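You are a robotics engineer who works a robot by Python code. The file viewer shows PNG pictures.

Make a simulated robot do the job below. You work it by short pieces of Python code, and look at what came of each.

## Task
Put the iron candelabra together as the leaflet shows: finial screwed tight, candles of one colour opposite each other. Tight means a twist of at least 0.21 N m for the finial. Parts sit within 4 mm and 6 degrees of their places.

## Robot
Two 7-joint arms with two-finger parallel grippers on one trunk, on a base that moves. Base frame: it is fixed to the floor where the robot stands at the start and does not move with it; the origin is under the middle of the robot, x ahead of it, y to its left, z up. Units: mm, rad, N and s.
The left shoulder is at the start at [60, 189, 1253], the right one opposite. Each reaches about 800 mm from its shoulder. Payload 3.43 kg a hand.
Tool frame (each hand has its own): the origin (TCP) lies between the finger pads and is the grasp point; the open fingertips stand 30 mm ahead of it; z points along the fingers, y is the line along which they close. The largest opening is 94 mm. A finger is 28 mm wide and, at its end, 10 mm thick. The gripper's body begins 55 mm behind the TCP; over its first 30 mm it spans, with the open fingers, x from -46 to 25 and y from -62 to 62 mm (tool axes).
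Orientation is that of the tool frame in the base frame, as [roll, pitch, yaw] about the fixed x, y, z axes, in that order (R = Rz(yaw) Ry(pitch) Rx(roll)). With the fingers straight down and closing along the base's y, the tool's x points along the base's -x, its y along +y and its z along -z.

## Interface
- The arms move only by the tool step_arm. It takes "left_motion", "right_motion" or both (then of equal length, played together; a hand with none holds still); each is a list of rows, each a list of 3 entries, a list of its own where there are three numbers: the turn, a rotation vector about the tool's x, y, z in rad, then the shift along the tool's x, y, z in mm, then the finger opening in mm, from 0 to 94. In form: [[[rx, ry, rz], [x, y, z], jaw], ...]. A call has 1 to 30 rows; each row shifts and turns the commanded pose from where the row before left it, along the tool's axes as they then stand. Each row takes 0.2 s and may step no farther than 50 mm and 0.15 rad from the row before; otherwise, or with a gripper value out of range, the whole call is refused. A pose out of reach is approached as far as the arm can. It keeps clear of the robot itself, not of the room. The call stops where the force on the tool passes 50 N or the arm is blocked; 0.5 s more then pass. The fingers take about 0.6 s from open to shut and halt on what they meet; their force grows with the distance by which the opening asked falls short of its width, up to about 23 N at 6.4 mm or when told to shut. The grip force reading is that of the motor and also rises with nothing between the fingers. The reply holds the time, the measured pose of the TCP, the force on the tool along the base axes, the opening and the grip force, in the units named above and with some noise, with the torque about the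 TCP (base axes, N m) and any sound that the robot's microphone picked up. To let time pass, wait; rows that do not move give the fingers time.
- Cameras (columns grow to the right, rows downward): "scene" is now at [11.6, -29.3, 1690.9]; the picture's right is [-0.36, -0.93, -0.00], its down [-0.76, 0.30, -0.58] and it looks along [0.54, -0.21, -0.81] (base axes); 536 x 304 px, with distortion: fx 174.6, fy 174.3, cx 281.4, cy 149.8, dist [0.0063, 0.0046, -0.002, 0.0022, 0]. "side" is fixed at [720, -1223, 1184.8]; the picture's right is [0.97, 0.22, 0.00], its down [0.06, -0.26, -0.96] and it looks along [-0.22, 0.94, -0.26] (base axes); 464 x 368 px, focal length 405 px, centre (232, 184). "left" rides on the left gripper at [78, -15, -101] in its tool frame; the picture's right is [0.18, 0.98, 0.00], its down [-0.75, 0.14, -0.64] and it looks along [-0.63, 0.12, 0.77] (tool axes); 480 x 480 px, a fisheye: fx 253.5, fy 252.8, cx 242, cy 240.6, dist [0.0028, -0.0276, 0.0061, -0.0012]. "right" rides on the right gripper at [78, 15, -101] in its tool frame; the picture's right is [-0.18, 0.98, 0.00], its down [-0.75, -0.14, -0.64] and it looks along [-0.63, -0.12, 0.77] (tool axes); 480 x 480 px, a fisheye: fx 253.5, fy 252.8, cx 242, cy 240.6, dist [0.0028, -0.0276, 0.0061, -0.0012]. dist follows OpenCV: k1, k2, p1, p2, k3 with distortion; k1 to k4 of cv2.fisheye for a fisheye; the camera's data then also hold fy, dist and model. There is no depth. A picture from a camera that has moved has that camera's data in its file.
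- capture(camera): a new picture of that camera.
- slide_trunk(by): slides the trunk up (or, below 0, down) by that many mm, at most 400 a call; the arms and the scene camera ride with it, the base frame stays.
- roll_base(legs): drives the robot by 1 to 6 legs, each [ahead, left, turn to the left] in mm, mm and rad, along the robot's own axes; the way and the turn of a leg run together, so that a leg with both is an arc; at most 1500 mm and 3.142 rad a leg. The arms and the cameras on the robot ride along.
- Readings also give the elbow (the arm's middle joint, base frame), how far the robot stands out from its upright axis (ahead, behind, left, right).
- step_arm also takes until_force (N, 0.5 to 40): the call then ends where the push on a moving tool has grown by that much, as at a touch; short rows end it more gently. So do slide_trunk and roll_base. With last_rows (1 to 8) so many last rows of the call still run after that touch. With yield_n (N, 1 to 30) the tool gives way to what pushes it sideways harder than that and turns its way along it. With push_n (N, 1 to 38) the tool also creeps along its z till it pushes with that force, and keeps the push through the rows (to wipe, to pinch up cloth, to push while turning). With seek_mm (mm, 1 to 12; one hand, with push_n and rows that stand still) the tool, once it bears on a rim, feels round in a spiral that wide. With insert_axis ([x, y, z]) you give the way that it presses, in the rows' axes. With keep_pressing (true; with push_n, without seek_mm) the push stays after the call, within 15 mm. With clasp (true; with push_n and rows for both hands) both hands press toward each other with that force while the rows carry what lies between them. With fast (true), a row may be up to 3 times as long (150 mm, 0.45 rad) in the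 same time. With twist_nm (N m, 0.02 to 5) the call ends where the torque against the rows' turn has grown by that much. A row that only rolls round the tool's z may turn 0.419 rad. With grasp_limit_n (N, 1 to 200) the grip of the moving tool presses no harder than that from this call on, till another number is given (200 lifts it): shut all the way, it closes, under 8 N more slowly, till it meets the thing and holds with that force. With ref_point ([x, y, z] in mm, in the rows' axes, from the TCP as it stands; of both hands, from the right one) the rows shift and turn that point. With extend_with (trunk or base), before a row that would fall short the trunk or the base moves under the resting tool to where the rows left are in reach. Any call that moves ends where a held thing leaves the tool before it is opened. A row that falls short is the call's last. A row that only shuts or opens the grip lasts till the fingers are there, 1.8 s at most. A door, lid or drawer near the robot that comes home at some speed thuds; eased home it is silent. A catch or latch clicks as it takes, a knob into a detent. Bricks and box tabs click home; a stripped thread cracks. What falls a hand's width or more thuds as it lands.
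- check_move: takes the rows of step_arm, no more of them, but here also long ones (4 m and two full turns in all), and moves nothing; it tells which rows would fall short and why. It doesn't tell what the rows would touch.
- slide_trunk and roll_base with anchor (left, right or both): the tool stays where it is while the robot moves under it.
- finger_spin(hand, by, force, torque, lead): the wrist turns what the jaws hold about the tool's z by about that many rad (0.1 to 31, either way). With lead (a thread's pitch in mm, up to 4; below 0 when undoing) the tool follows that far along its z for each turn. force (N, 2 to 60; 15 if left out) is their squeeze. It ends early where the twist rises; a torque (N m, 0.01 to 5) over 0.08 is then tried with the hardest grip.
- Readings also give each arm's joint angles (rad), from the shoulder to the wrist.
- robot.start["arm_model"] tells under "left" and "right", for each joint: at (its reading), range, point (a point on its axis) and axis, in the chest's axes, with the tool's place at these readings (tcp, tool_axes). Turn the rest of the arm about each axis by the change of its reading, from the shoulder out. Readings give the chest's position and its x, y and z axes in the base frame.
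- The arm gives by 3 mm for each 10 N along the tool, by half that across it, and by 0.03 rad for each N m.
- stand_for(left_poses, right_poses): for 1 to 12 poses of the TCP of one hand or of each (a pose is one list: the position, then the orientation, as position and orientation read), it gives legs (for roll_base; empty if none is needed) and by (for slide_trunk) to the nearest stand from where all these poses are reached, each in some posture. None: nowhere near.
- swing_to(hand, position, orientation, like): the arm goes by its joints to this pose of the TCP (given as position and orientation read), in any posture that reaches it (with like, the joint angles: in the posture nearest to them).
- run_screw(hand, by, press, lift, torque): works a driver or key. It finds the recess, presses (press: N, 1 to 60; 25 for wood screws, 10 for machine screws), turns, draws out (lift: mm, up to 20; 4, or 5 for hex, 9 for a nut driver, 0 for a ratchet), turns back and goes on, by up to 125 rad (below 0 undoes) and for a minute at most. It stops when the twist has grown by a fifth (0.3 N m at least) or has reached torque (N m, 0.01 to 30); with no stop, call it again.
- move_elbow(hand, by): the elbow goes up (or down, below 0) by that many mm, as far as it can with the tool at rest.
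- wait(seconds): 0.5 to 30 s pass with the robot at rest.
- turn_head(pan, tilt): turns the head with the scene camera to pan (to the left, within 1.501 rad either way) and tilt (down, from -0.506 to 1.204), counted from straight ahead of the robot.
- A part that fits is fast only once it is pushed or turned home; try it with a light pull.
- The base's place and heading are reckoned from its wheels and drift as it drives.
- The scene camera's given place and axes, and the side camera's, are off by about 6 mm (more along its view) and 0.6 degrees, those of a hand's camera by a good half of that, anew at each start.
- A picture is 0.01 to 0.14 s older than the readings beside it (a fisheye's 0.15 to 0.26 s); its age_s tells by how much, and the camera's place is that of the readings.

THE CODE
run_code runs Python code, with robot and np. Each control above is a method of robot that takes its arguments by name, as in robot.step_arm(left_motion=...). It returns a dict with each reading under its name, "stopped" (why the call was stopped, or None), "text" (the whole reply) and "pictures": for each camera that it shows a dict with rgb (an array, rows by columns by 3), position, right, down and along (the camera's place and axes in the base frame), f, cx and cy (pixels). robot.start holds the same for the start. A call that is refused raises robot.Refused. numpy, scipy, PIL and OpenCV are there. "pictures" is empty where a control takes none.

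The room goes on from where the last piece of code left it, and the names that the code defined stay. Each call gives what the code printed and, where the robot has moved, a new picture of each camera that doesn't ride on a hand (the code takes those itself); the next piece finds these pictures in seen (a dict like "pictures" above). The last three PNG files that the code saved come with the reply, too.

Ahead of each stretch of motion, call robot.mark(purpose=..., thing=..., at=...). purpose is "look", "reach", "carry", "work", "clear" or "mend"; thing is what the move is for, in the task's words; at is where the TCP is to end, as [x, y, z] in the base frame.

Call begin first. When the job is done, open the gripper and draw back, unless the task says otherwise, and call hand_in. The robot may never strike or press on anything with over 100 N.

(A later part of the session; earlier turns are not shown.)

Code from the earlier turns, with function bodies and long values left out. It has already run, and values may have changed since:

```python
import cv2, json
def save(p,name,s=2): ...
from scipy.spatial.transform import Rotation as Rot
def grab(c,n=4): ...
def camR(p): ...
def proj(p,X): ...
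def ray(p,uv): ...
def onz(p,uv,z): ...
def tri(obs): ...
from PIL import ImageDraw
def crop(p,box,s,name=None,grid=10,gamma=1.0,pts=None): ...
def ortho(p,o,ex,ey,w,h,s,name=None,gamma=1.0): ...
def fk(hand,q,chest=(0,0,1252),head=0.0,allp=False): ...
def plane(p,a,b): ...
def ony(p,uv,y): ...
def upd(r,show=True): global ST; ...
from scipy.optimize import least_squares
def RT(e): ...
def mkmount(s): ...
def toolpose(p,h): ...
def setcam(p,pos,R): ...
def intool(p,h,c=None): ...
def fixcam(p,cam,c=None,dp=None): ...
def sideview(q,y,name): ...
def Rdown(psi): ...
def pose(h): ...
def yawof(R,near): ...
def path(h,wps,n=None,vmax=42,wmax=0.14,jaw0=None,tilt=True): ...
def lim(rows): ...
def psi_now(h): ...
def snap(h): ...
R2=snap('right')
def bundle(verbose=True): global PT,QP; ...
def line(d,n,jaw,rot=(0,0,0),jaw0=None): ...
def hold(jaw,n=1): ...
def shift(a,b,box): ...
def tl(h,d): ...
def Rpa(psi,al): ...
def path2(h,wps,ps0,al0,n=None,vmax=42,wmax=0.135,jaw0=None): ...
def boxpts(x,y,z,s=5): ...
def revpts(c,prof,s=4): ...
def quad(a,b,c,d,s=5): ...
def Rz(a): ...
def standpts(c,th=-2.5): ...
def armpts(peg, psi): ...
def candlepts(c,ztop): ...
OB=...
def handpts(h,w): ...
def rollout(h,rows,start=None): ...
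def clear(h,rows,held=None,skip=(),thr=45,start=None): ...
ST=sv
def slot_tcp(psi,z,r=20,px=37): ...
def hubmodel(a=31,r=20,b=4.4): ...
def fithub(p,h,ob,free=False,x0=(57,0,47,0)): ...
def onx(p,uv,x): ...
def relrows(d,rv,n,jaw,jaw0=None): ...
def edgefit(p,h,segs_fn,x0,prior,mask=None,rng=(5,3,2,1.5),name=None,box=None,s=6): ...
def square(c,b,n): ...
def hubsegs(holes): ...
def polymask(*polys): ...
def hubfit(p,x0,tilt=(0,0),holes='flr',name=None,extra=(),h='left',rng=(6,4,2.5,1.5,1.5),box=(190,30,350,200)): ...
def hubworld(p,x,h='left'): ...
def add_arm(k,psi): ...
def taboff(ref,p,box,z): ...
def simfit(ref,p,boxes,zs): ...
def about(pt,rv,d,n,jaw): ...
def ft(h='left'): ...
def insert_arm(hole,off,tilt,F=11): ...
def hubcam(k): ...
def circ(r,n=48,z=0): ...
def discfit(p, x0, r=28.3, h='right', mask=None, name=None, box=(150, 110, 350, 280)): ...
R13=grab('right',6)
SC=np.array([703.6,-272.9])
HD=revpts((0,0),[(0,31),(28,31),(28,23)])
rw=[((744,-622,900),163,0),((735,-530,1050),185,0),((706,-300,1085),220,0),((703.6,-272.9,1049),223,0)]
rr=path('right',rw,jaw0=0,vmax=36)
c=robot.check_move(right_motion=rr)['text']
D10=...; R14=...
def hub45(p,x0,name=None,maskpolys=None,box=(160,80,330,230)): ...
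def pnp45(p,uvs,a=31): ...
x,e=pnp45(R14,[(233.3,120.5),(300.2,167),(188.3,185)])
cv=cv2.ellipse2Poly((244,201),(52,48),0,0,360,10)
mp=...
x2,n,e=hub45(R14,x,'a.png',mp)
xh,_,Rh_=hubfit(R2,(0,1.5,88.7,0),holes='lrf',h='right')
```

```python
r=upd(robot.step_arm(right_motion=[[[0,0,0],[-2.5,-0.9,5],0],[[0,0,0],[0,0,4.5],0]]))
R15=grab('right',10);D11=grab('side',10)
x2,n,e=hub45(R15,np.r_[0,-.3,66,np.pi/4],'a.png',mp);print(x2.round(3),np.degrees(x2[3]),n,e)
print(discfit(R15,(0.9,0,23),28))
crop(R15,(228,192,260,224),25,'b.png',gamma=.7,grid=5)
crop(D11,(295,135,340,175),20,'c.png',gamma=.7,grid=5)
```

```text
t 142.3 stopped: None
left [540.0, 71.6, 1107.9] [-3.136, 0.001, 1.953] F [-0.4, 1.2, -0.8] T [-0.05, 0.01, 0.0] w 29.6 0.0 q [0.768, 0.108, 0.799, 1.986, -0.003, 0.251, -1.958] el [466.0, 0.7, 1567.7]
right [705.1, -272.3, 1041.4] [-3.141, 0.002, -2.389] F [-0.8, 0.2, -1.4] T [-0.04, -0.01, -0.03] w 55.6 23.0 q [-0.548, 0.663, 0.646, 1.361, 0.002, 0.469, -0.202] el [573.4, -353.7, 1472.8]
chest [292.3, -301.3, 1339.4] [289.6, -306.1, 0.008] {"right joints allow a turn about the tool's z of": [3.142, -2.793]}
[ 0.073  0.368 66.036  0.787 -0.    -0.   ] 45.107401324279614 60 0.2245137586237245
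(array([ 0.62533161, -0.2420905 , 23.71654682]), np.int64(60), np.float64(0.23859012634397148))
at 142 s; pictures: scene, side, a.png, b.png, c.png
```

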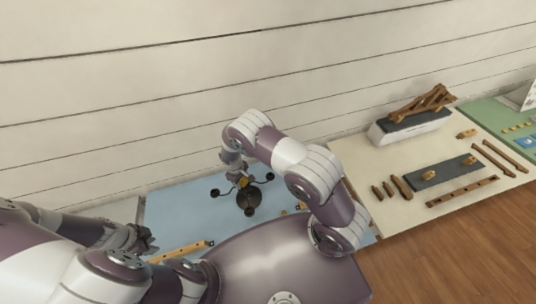

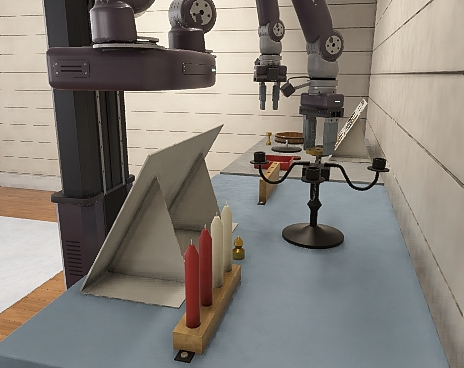

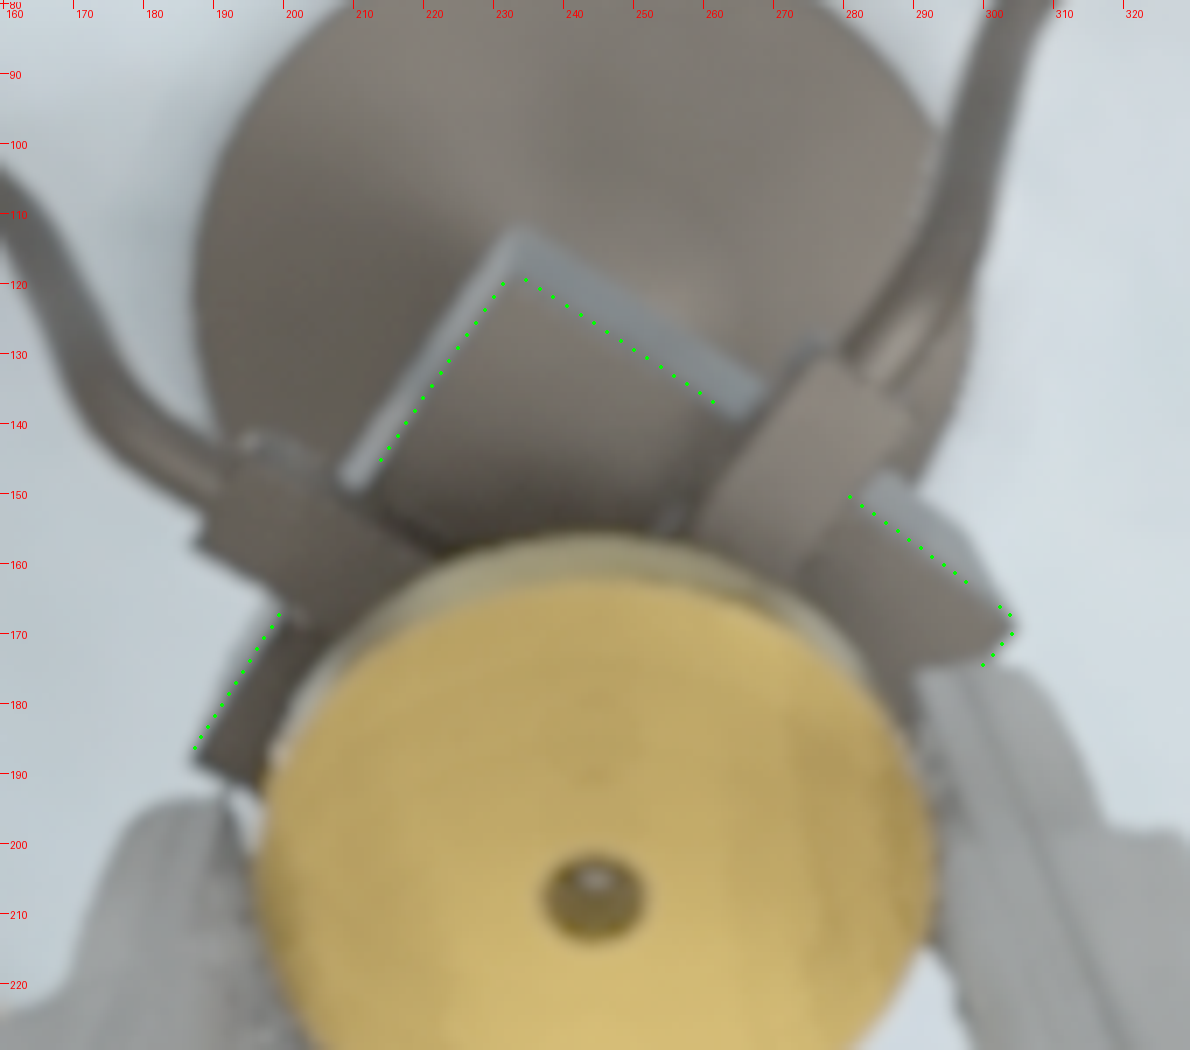

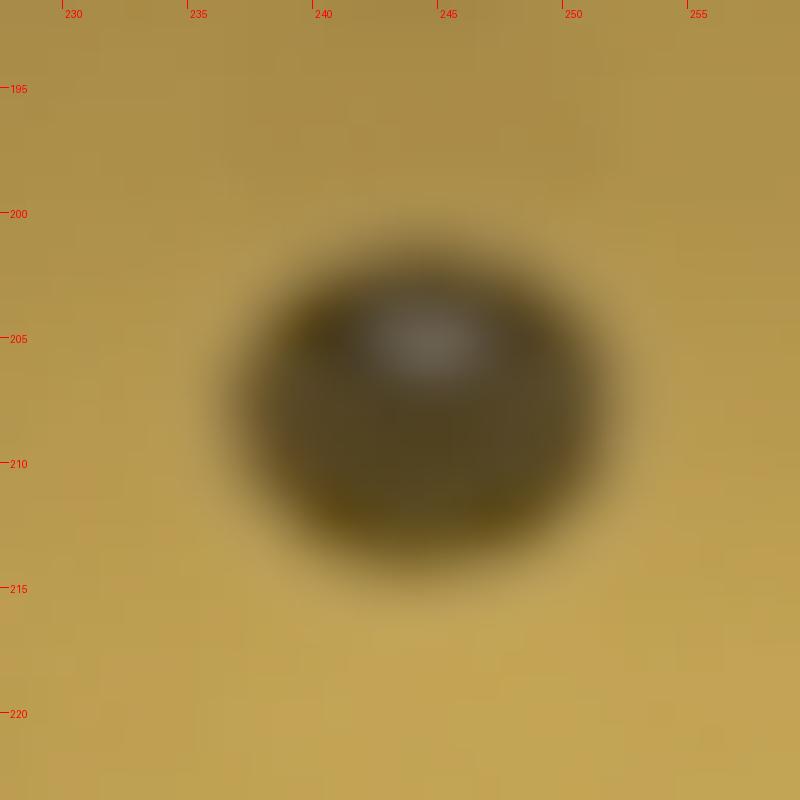

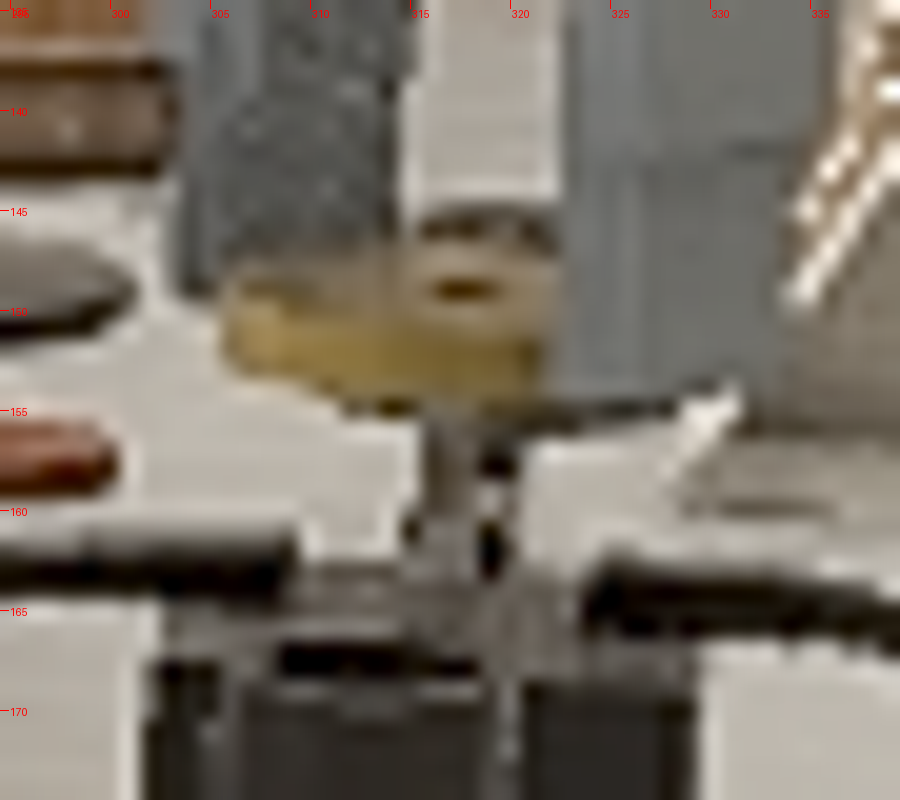

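```python
robot.mark(purpose='work',thing='brass plate',at=[705,-272.5,1014])
rows=[[[0,0,0],[-0.2,0.45,1],0]]+[[[0,0,0],[0,0,1.5],0]]*4+[[[0,0,0],[0,0,3],0]]*6+[[[0,0,0],[0,0,1.5],0]]*6
r=upd(robot.step_arm(right_motion=rows,until_force=6));ft('right')
R16=grab('right',8);crop(R16,(130,80,370,280),5,'a.png',gamma=.6);print(discfit(R16,(0.9,0,23),28))
D12=grab('side',8);crop(D12,(295,135,340,185),18,'c.png',gamma=.7,grid=5)
```

```text
t 145.2 stopped: stopped in row 12 (right hand): the force on the tool changed by as much as was asked; the commanded pose now lies on the row's line, as far along as the tool got
left [540.1, 71.7, 1107.8] [-3.136, 0.001, 1.953] F [0.3, -0.2, 0.1] T [0.02, -0.01, 0.01] w 29.6 0.1 q [0.768, 0.108, 0.799, 1.986, -0.003, 0.251, -1.958] el [466.0, 0.7, 1567.7]
right [705.3, -270.9, 1020.3] [3.14, 0.002, -2.389] F [0.6, 0.4, -0.9] T [-0.01, 0.01, 0.01] w 55.6 23.3 q [-0.55, 0.721, 0.653, 1.326, 0.005, 0.436, -0.202] el [579.9, -351.7, 1458.2]
chest [292.4, -301.2, 1339.4] [289.6, -306.1, 0.008] {"right joints allow a turn about the tool's z of": [3.142, -2.793], 'stopped in row 12 (right hand)': "the force on the tool changed by as much as was asked; the commanded pose now lies on the row's line, as far along as the tool got"}
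tool F [-0.7 -0.1  0.9] T [ 0.     0.014 -0.01 ]
(array([ 1.02725914, -0.19559881, 23.15422366]), np.int64(60), np.float64(0.23289089698456178))
at 145 s; pictures: scene, side, a.png, c.png
```

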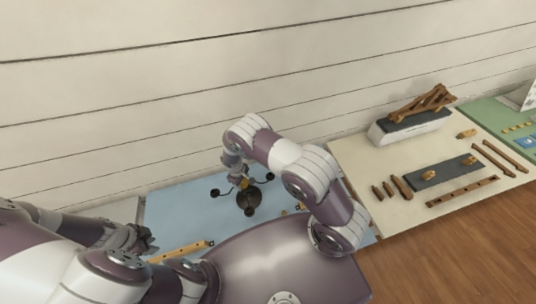

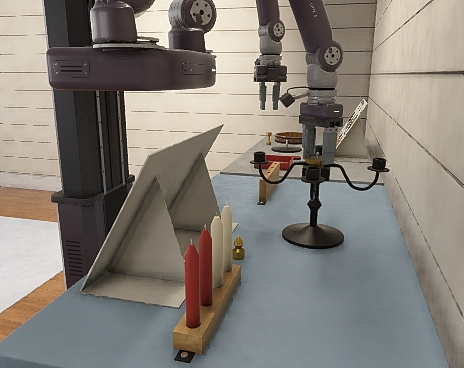

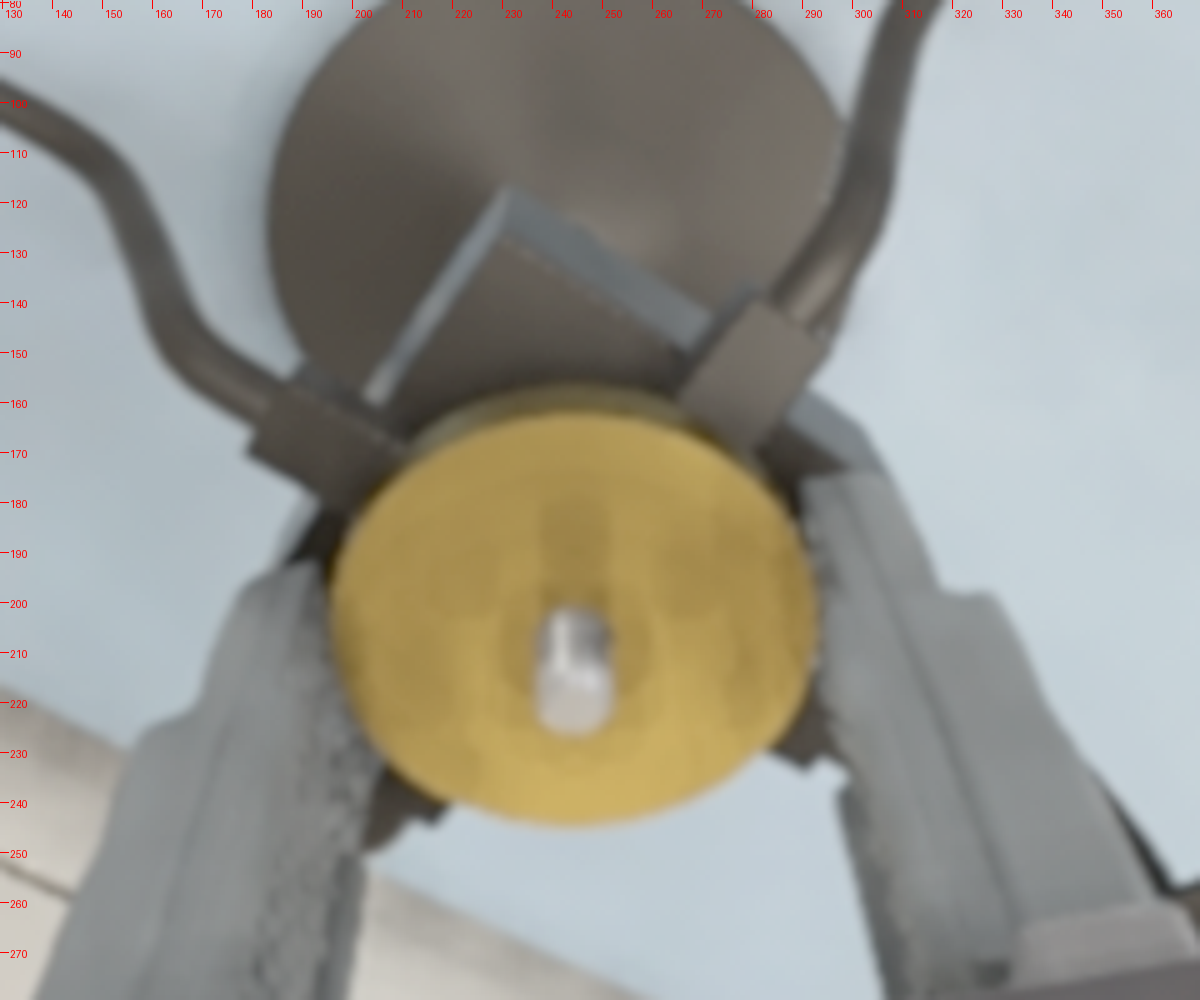

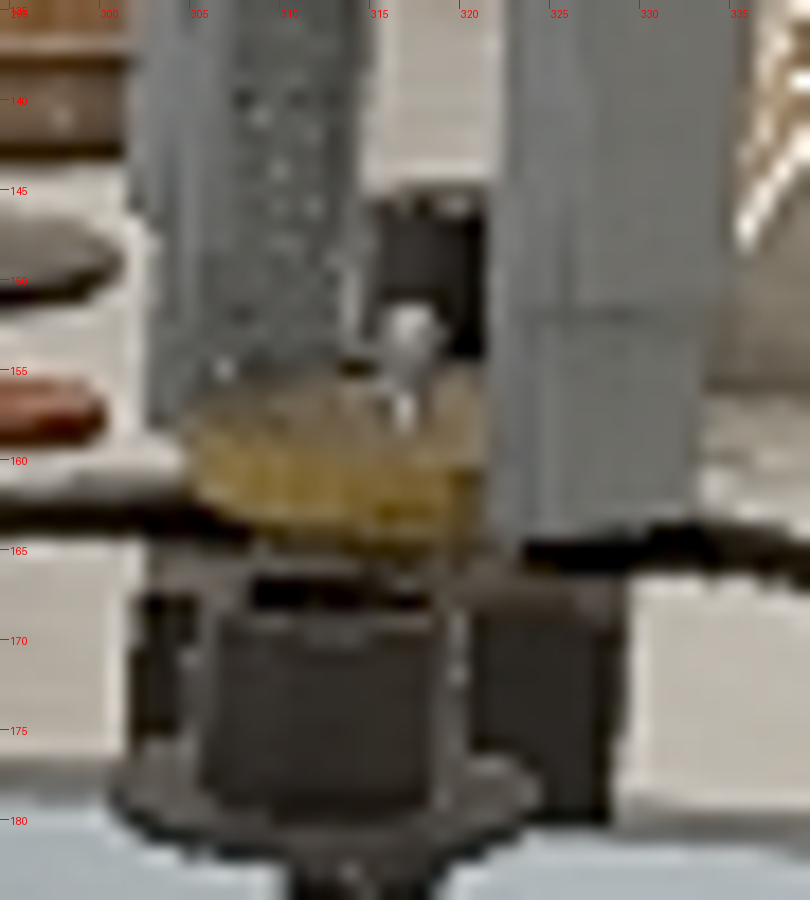

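```python
q=intool(R16,'right')
print('stud top',onx(q,(243.9,221),1.0),'hub corner',onx(q,(231.5,127),44.8),'hub corner bottom',onx(q,(231.5,116.5),44.8))
mp2=[cv.tolist(),[(176,165),(190,148),(205,158),(220,170),(196,185)],[(262,158),(280,133),(298,146),(282,172)],[(150,192),(340,172),(340,300),(150,300)]]
x2,n,e=hub45(R16,np.r_[1,0,43,np.pi/4],'a.png',mp2);print(x2.round(3),n,e)
for nm,uv,xx,yy in(('tabR outer a',(280.5,139),43/1.414+3.9+1,43/1.414-3.9),('tabL outer',(178.5,170),43/1.414-3.9+1,0)): print(nm,onx(q,uv,xx))
print(shift(D11,D12,(303,146,314,156)) if 0 else '',toolpose(R15,'right')[0],toolpose(R16,'right')[0])
crop(D10,(295,135,340,185),18,'b.png',gamma=.7,grid=5)
```

```text
stud top [ 1.         -0.62898706 10.39300917] hub corner [44.8         0.84675581 37.86402617] hub corner bottom [44.8        -0.24652271 68.47102456]
[ 26760.884   -529.209 149027.926      2.53       0.        -0.   ] 80 0.020248238021624787
tabR outer a [35.31018388 25.45919263 31.84772198]
tabL outer [ 27.51018388 -33.68497938  33.7502299 ]
 [ 705.52480126 -272.52449744 1040.97491437] [ 707.01808742 -271.82010177 1021.49715662]
at 145 s; pictures: a.png, b.png
```

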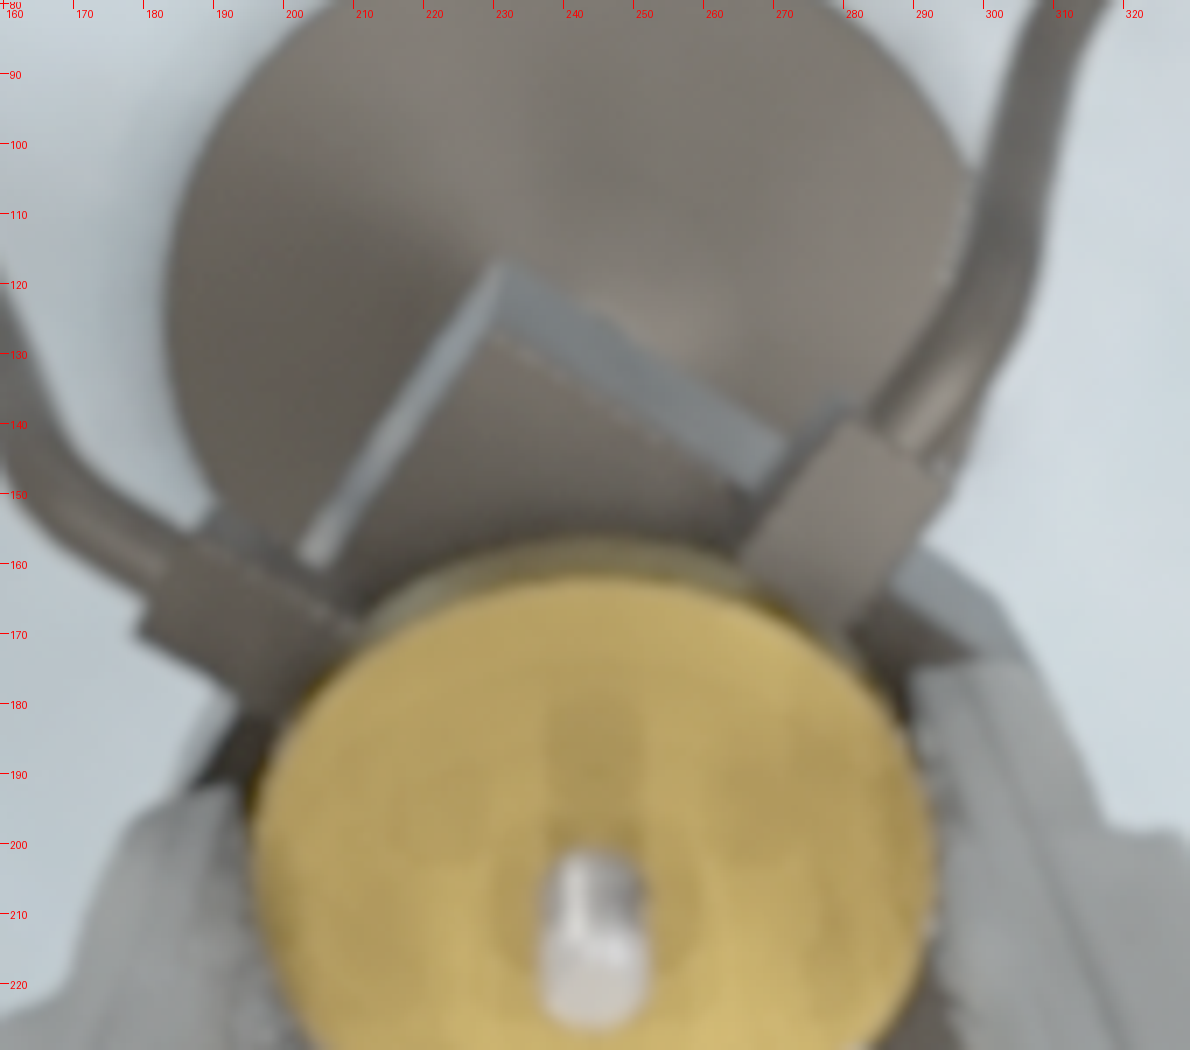

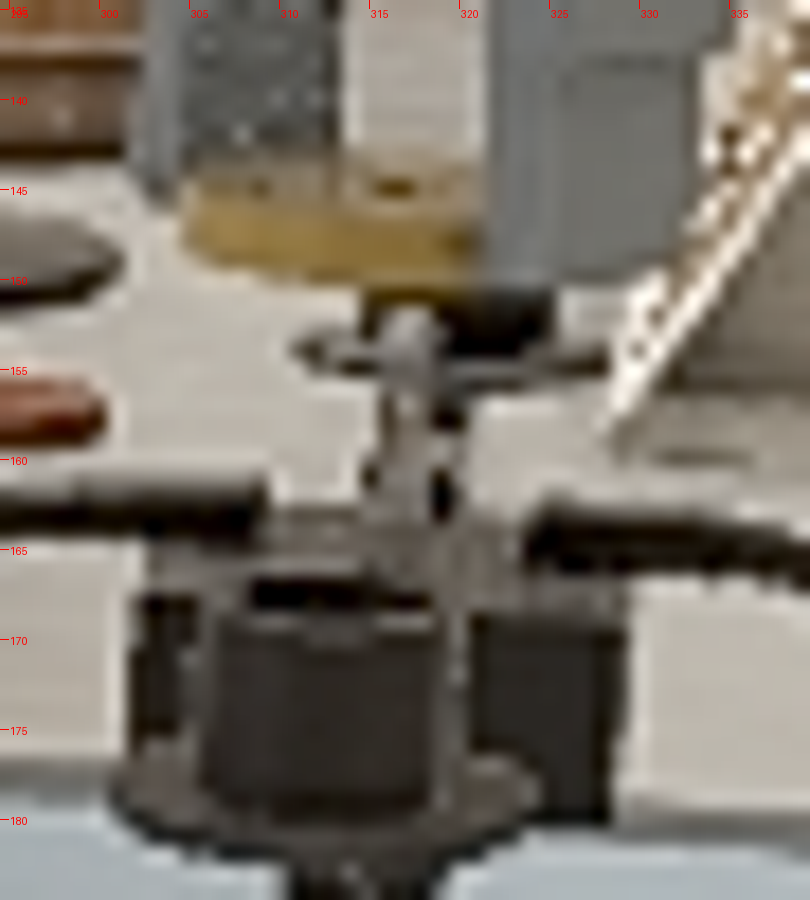

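```python
robot.mark(purpose='clear',thing='brass plate',at=[705,-272,1075])
r=upd(robot.step_arm(right_motion=hold(70)+line((0,0,-55),4,60,jaw0=70)))
R17=grab('right',8);crop(R17,(160,90,330,230),7,'a.png',gamma=.6);print(discfit(R17,(1,0,79),28))
D13=grab('side',12);crop(D13,(295,135,340,185),18,'c.png',gamma=.7,grid=5)
def zview(q,c,x0,w,z1,hh,s,name,gamma=.7,step=10):
    d_=np.r_[np.array(c[:2])-q['position'][:2],0];d_/=np.linalg.norm(d_);e=np.array([d_[1],-d_[0],0])
    im=ortho(q,np.r_[c[:2],z1]+e*x0,e,(0,0,-1),w,hh,s,gamma=gamma);d=ImageDraw.Draw(im)
    for x in range(x0,x0+w,step): d.line([(x-x0)*s,0,(x-x0)*s,8],fill='red');d.text(((x-x0)*s,10),str(x),fill='red')
    for z in range(z1-hh,z1,step): d.line([0,(z1-z)*s,8,(z1-z)*s],fill='red');d.text((10,(z1-z)*s),str(z),fill='red')
    im.save(name)
zview(fixcam(D13,'side'),PT['finial'],-25,50,860,70,14,'b.png',step=5)
```

```text
t 146.9 stopped: None
left [540.0, 71.6, 1107.8] [-3.136, 0.001, 1.953] F [0.0, 0.3, -0.8] T [-0.01, 0.01, 0.01] w 29.6 0.0 q [0.768, 0.108, 0.799, 1.984, -0.003, 0.253, -1.957] el [466.0, 0.7, 1567.7]
right [704.3, -270.1, 1076.5] [-3.141, 0.0, -2.389] F [0.0, 0.8, 1.0] T [0.03, 0.03, 0.01] w 59.7 0.1 q [-0.55, 0.579, 0.623, 1.408, 0.002, 0.531, -0.199] el [562.5, -357.8, 1496.3]
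chest [292.1, -301.4, 1339.4] [289.6, -306.1, 0.008] {"right joints allow a turn about the tool's z of": [3.142, -2.793]}
(array([ 1.22779571,  0.67422477, 76.93249525]), np.int64(60), np.float64(0.2198434264392779))
at 147 s; pictures: scene, side, a.png, c.png, b.png
```

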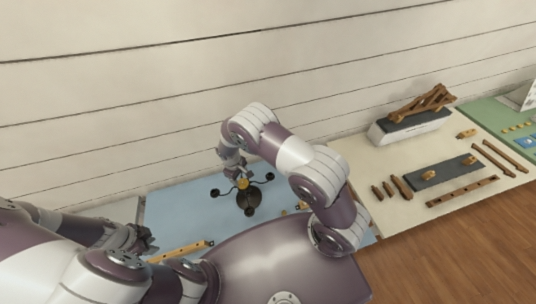

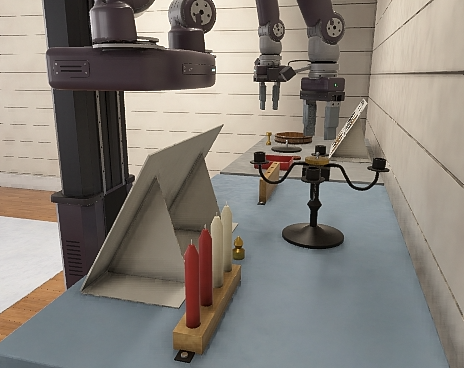

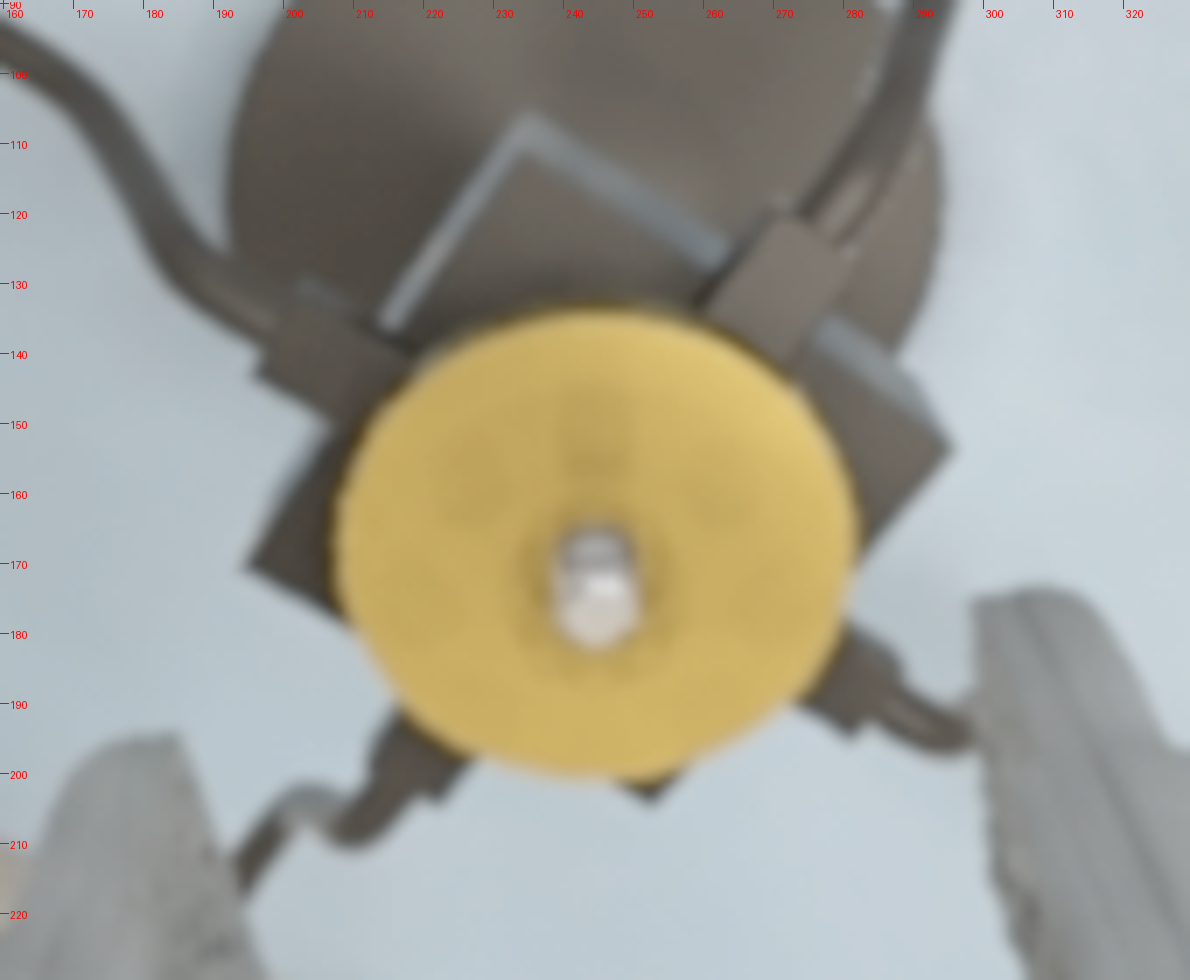

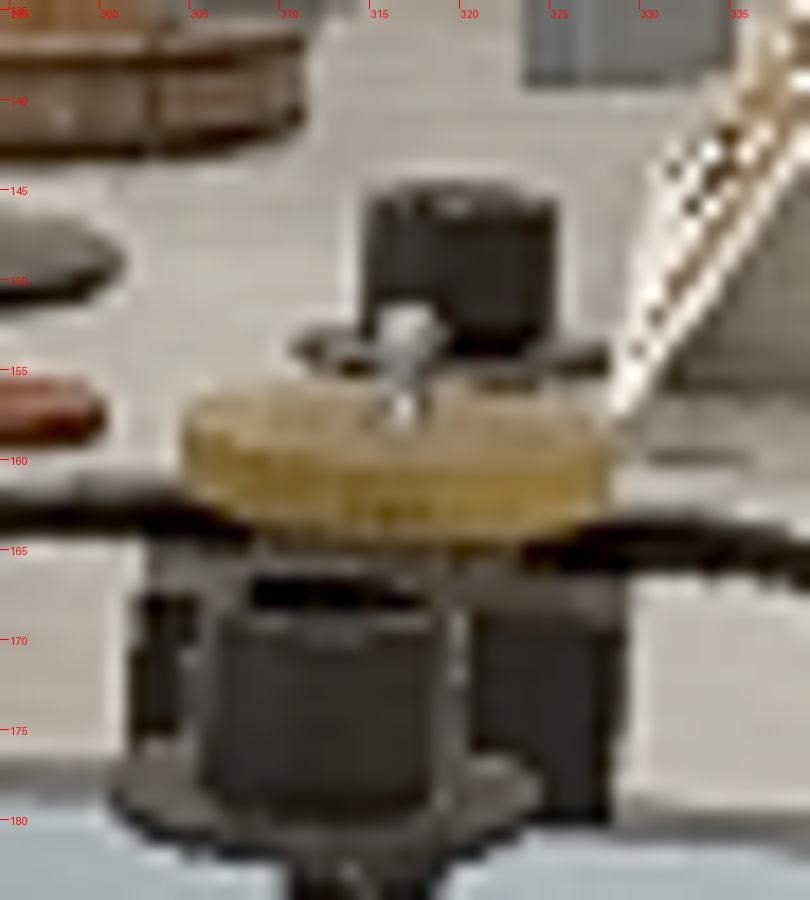

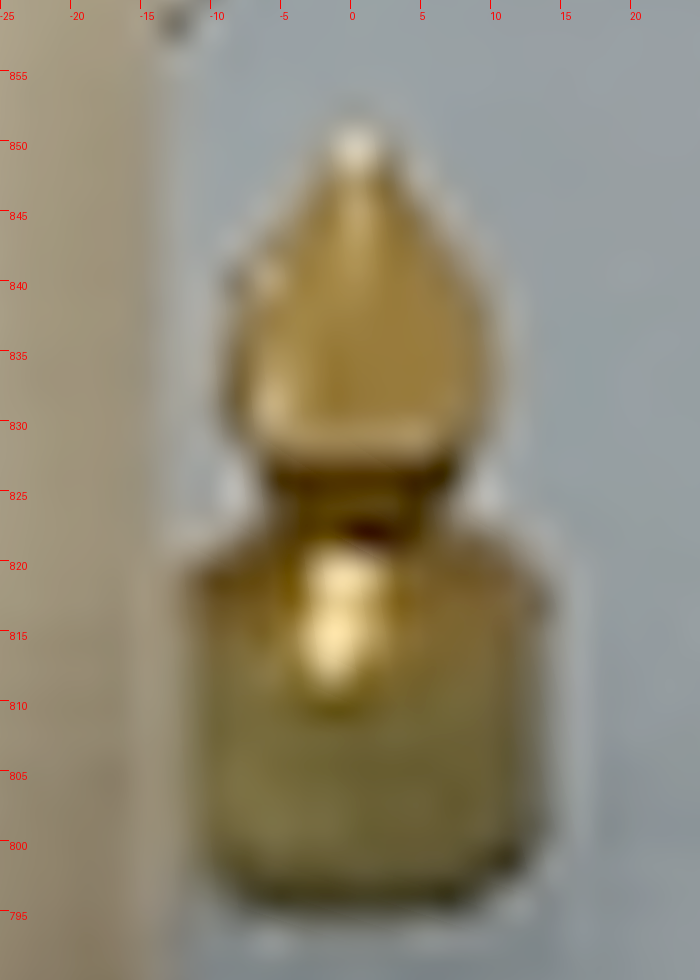

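```python
OB['plate']=revpts(SC,[(28,985),(28,996),(0,996)])
rw=[((640,-360,1085),285,50),((560,-428,1030),340,42),((553.3,-431,960),345,42),((553.3,-431,890),345,42)]
rr=path('right',rw,vmax=36);print(lim(rr));clear('right',rr+line((0,0,56),3,40));c=robot.check_move(right_motion=rr+line((0,0,56),3,40))['text'];print(c)
```

```text
(21, np.float64(0.135), np.float64(34.6))
clear right {('body', 'leaflet'): (31, 18), ('wrist', 'leaflet'): (42, 19), ('fing', 'finial'): (5, 23), ('body', 'c1'): (39, 24), ('cam', 'in3'): (34, 22), ('fing', 'table'): (3, 24), ('body', 'finial'): (39, 24)}
every row is in reach
at 147 s; pictures: scene, side
```

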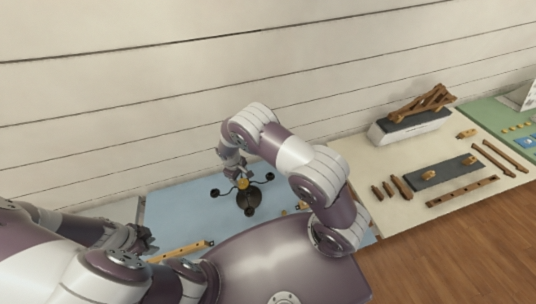

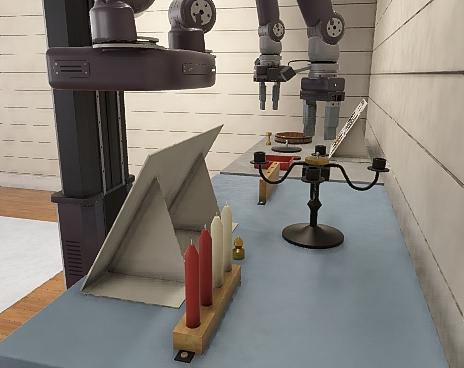

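```python
robot.mark(purpose='reach',thing='finial',at=[553.3,-431,834])
r=upd(robot.step_arm(right_motion=rr))
R18=grab('right',8);crop(R18,(205,130,285,220),11,'a.png',gamma=.8,grid=5)
print(np.round(fk('right',ST['right_joint angles'],chest=(292,-303,1340),head=.006,allp=True)))
```

```text
t 151.9 stopped: None
left [539.6, 71.3, 1108.0] [-3.136, 0.001, 1.953] F [0.0, 0.1, 0.5] T [0.03, 0.0, -0.02] w 29.6 0.1 q [0.768, 0.124, 0.764, 2.007, -0.003, 0.25, -1.957] el [467.2, 1.7, 1568.7]
right [553.9, -432.1, 889.3] [3.14, -0.002, -0.263] F [0.0, 0.6, 0.9] T [0.0, -0.01, 0.03] w 41.5 0.0 q [-0.281, 0.654, 1.342, 1.339, 0.016, -0.197, -2.608] el [568.5, -426.5, 1365.6]
chest [290.5, -303.1, 1336.8] [289.5, -306.1, 0.008] {"right joints allow a turn about the tool's z of": [5.76, -0.698]}
[[ 353. -490. 1241.]
 [ 353. -490. 1341.]
 [ 445. -463. 1467.]
 [ 570. -426. 1370.]
 [ 587. -421. 1278.]
 [ 553. -431. 1097.]
 [ 553. -432. 1027.]
 [ 554. -432.  892.]]
at 152 s; pictures: scene, side, a.png
```

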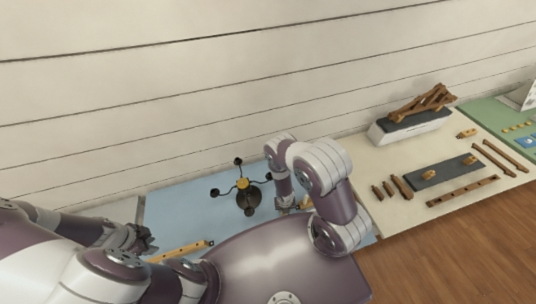

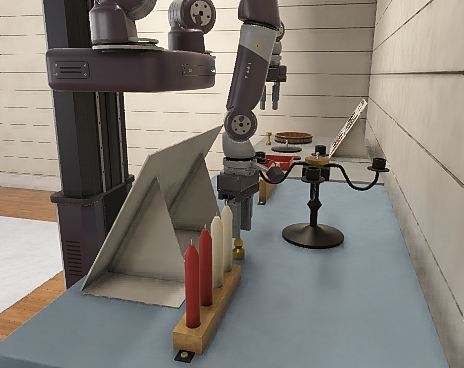

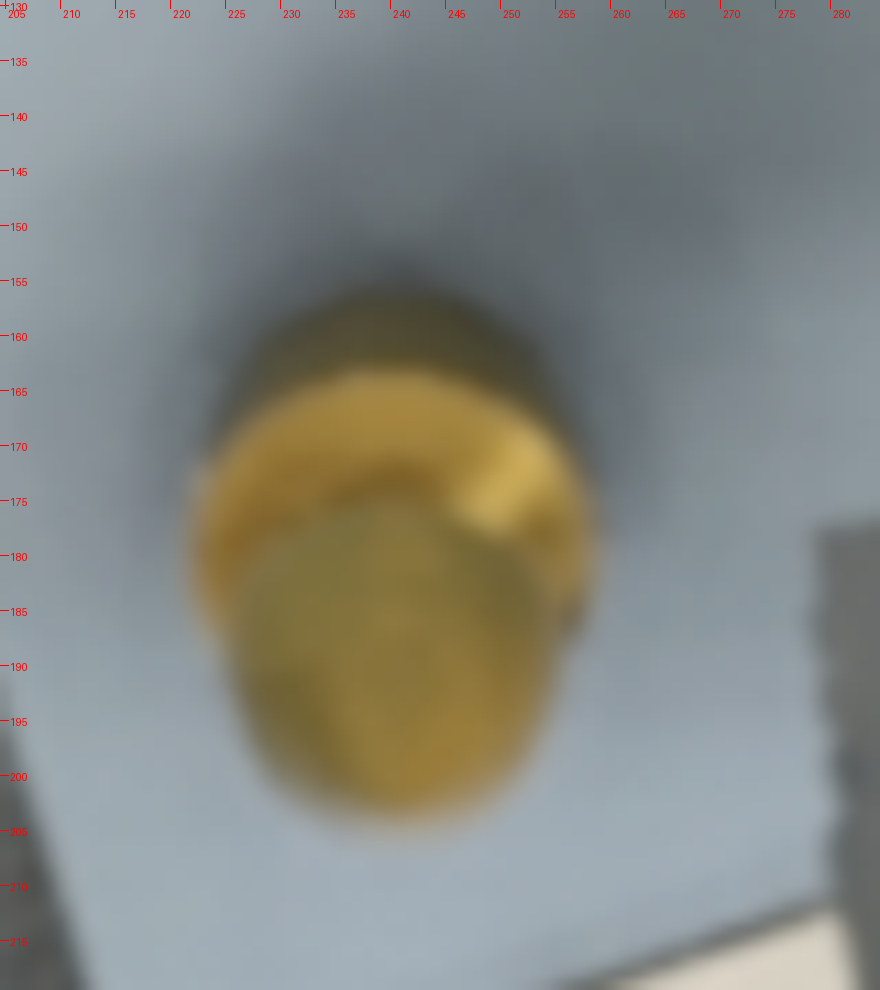

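```python
q=intool(R18,'right')
for z in(70,72,74):
    a=onz(q,(221.7,179.5),z);b=onz(q,(258.8,179),z);n=onz(q,(240.2,163),z);print(z,((a+b)/2).round(1),np.linalg.norm(a-b).round(1),'near',n.round(1),'foot near',onz(q,(240.3,155.5),z+16.5).round(1))
```

```text
70 [-2.8 -3.5 70. ] 27.2 near [ 9.9 -1.1 70. ] foot near [ 9.6 -1.2 86.5]
72 [-3.7 -3.7 72. ] 27.5 near [ 9.1 -1.3 72. ] foot near [ 8.9 -1.3 88.5]
74 [-4.6 -3.9 74. ] 27.9 near [ 8.3 -1.4 74. ] foot near [ 8.1 -1.5 90.5]
at 152 s; pictures: none, as the robot has not moved
```

```python
rows=[[[0,0,0],[-2,-2,6],40],[[0,0,0],[-1.8,-1.6,14],40],[[0,0,0],[0,0,16],38],[[0,0,0],[0,0,12],36],[[0,0,0],[0,0,6],36]]
r=upd(robot.step_arm(right_motion=rows))
R19=grab('right',8);q=intool(R19,'right')
X=np.vstack([circ(13,24,18)[0],circ(13,24,34.5)[0],circ(9.5,16,1)[0]])
crop(R19,(195,160,295,270),10,'a.png',gamma=.7,grid=5,pts=proj(q,X))
D14=grab('side',8);crop(D14,(215,215,265,270),14,'b.png',gamma=.7,grid=5)
```

```text
t 153.2 stopped: None
left [539.9, 71.4, 1107.9] [-3.136, 0.001, 1.953] F [-0.3, -0.4, 1.0] T [0.02, -0.01, 0.01] w 29.6 0.1 q [0.768, 0.124, 0.764, 2.007, -0.003, 0.25, -1.958] el [467.2, 1.7, 1568.7]
right [550.6, -429.9, 834.2] [-3.139, -0.002, -0.26] F [0.2, 0.1, 0.3] T [0.02, 0.01, 0.01] w 35.6 0.1 q [-0.297, 0.909, 1.309, 1.136, -0.009, -0.216, -2.567] el [575.6, -424.5, 1309.9]
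chest [290.9, -303.0, 1336.8] [289.6, -306.1, 0.008] {"right joints allow a turn about the tool's z of": [5.76, -0.524]}
at 153 s; pictures: scene, side, a.png, b.png
```

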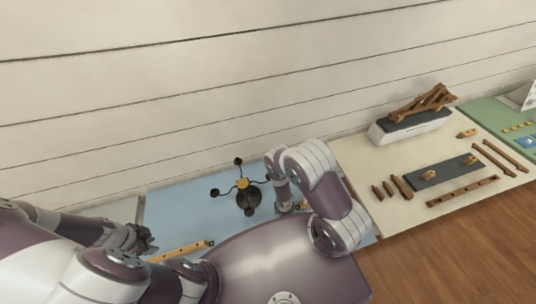

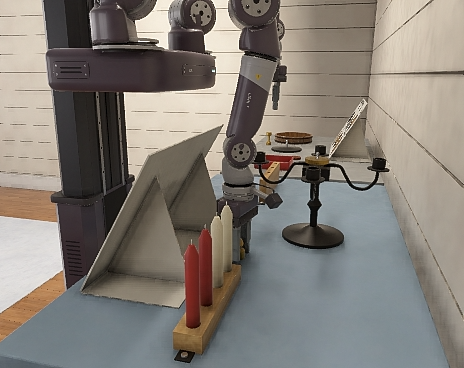

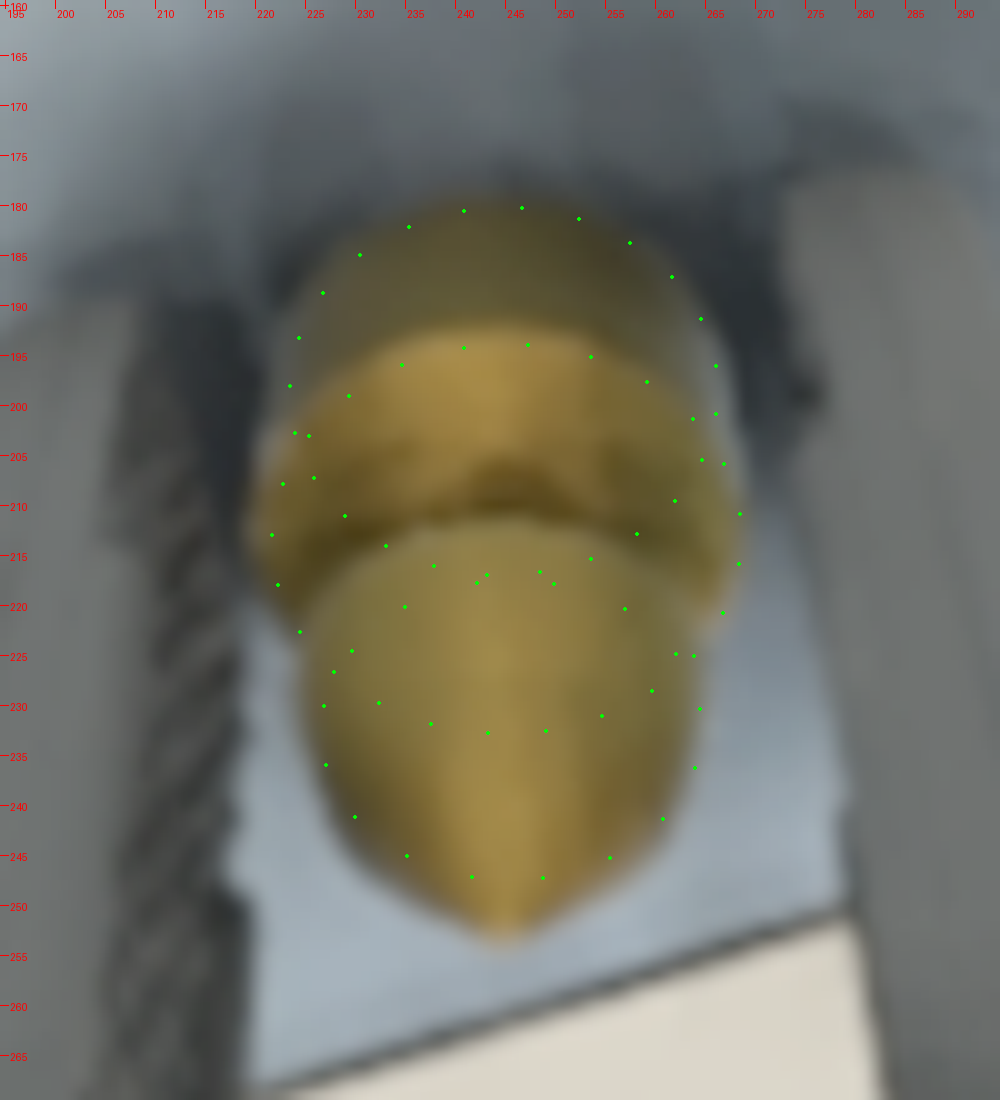

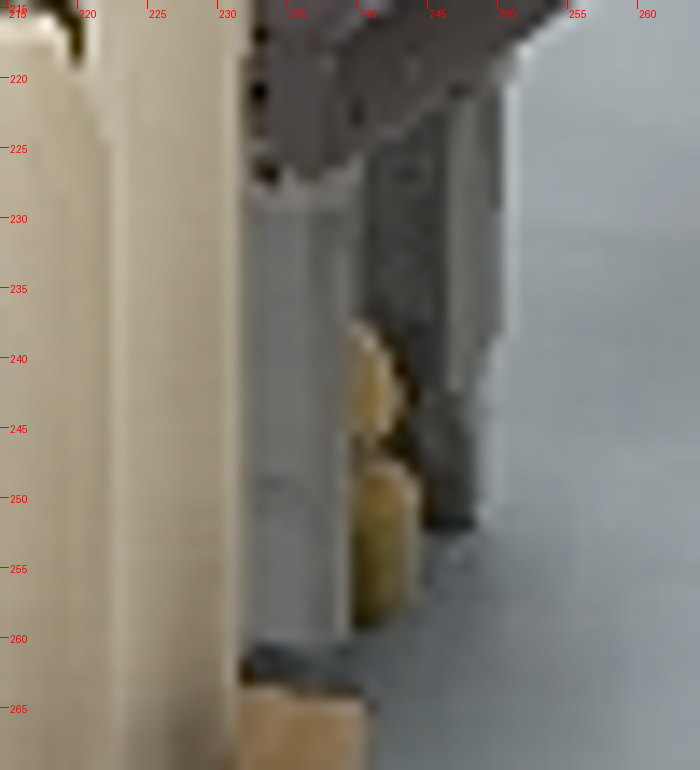

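```python
r=upd(robot.step_arm(right_motion=[[[0,0,0],[0,-0.6,0],33]]+hold(0)))
R20=grab('right',8);q=intool(R20,'right');w=ST['right_width']
X=np.vstack([circ(w/2,24,18)[0],circ(w/2,24,34)[0]])
crop(R20,(195,160,295,270),10,'a.png',gamma=.7,grid=5,pts=proj(q,X))
del OB['finial']
HF=revpts((0,0),[(0,34),(14,34),(14,17)])
rw=[((552,-430,950),345,0),((565,-422,1035),340,0),((670,-310,1090),318,0),((703,-273,1075),313,0),((704.5,-271.5,1052),313,0)]
rr=path('right',rw,jaw0=0,vmax=36);print(lim(rr));clear('right',[[a,b,28] for a,b,c in rr],held=HF);c=robot.check_move(right_motion=rr)['text'];print(c)
```

```text
t 154.0 stopped: None
left [539.9, 71.4, 1107.9] [-3.136, 0.001, 1.953] F [0.0, -1.0, -1.4] T [0.03, 0.01, 0.0] w 29.6 0.0 q [0.768, 0.124, 0.764, 2.007, -0.003, 0.25, -1.957] el [467.2, 1.7, 1568.7]
right [551.2, -429.0, 834.6] [-3.141, 0.0, -0.26] F [0.0, 0.1, 0.7] T [-0.02, 0.02, 0.01] w 27.5 23.5 q [-0.302, 0.906, 1.307, 1.136, -0.005, -0.211, -2.567] el [571.8, -423.7, 1313.7]
chest [290.9, -303.0, 1336.8] [289.5, -306.1, 0.008] {"right joints allow a turn about the tool's z of": [5.76, -0.524]}
(15, np.float64(0.083), np.float64(33.8))
clear right {('fing', 'table'): (15, 1), ('body', 'c1'): (40, 2), ('wrist', 'leaflet'): (40, 2), ('cam', 'in3'): (35, 2), ('held', 'table'): (11, 1), ('body', 'leaflet'): (31, 5), ('fing', 'stand'): (15, 15), ('held', 'stand'): (8, 15), ('fing', 'plate'): (26, 15), ('held', 'plate'): (22, 15), ('fing', 'in1'): (37, 15), ('fing', 'in2'): (37, 15), ('fing', 'in3'): (37, 15), ('fing', 'in4'): (37, 15), ('held', 'in1'): (33, 15), ('held', 'in2'): (33, 15), ('held', 'in3'): (33, 15), ('held', 'in4'): (33, 15)}
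every row is in reach
at 154 s; pictures: scene, side, a.png
```

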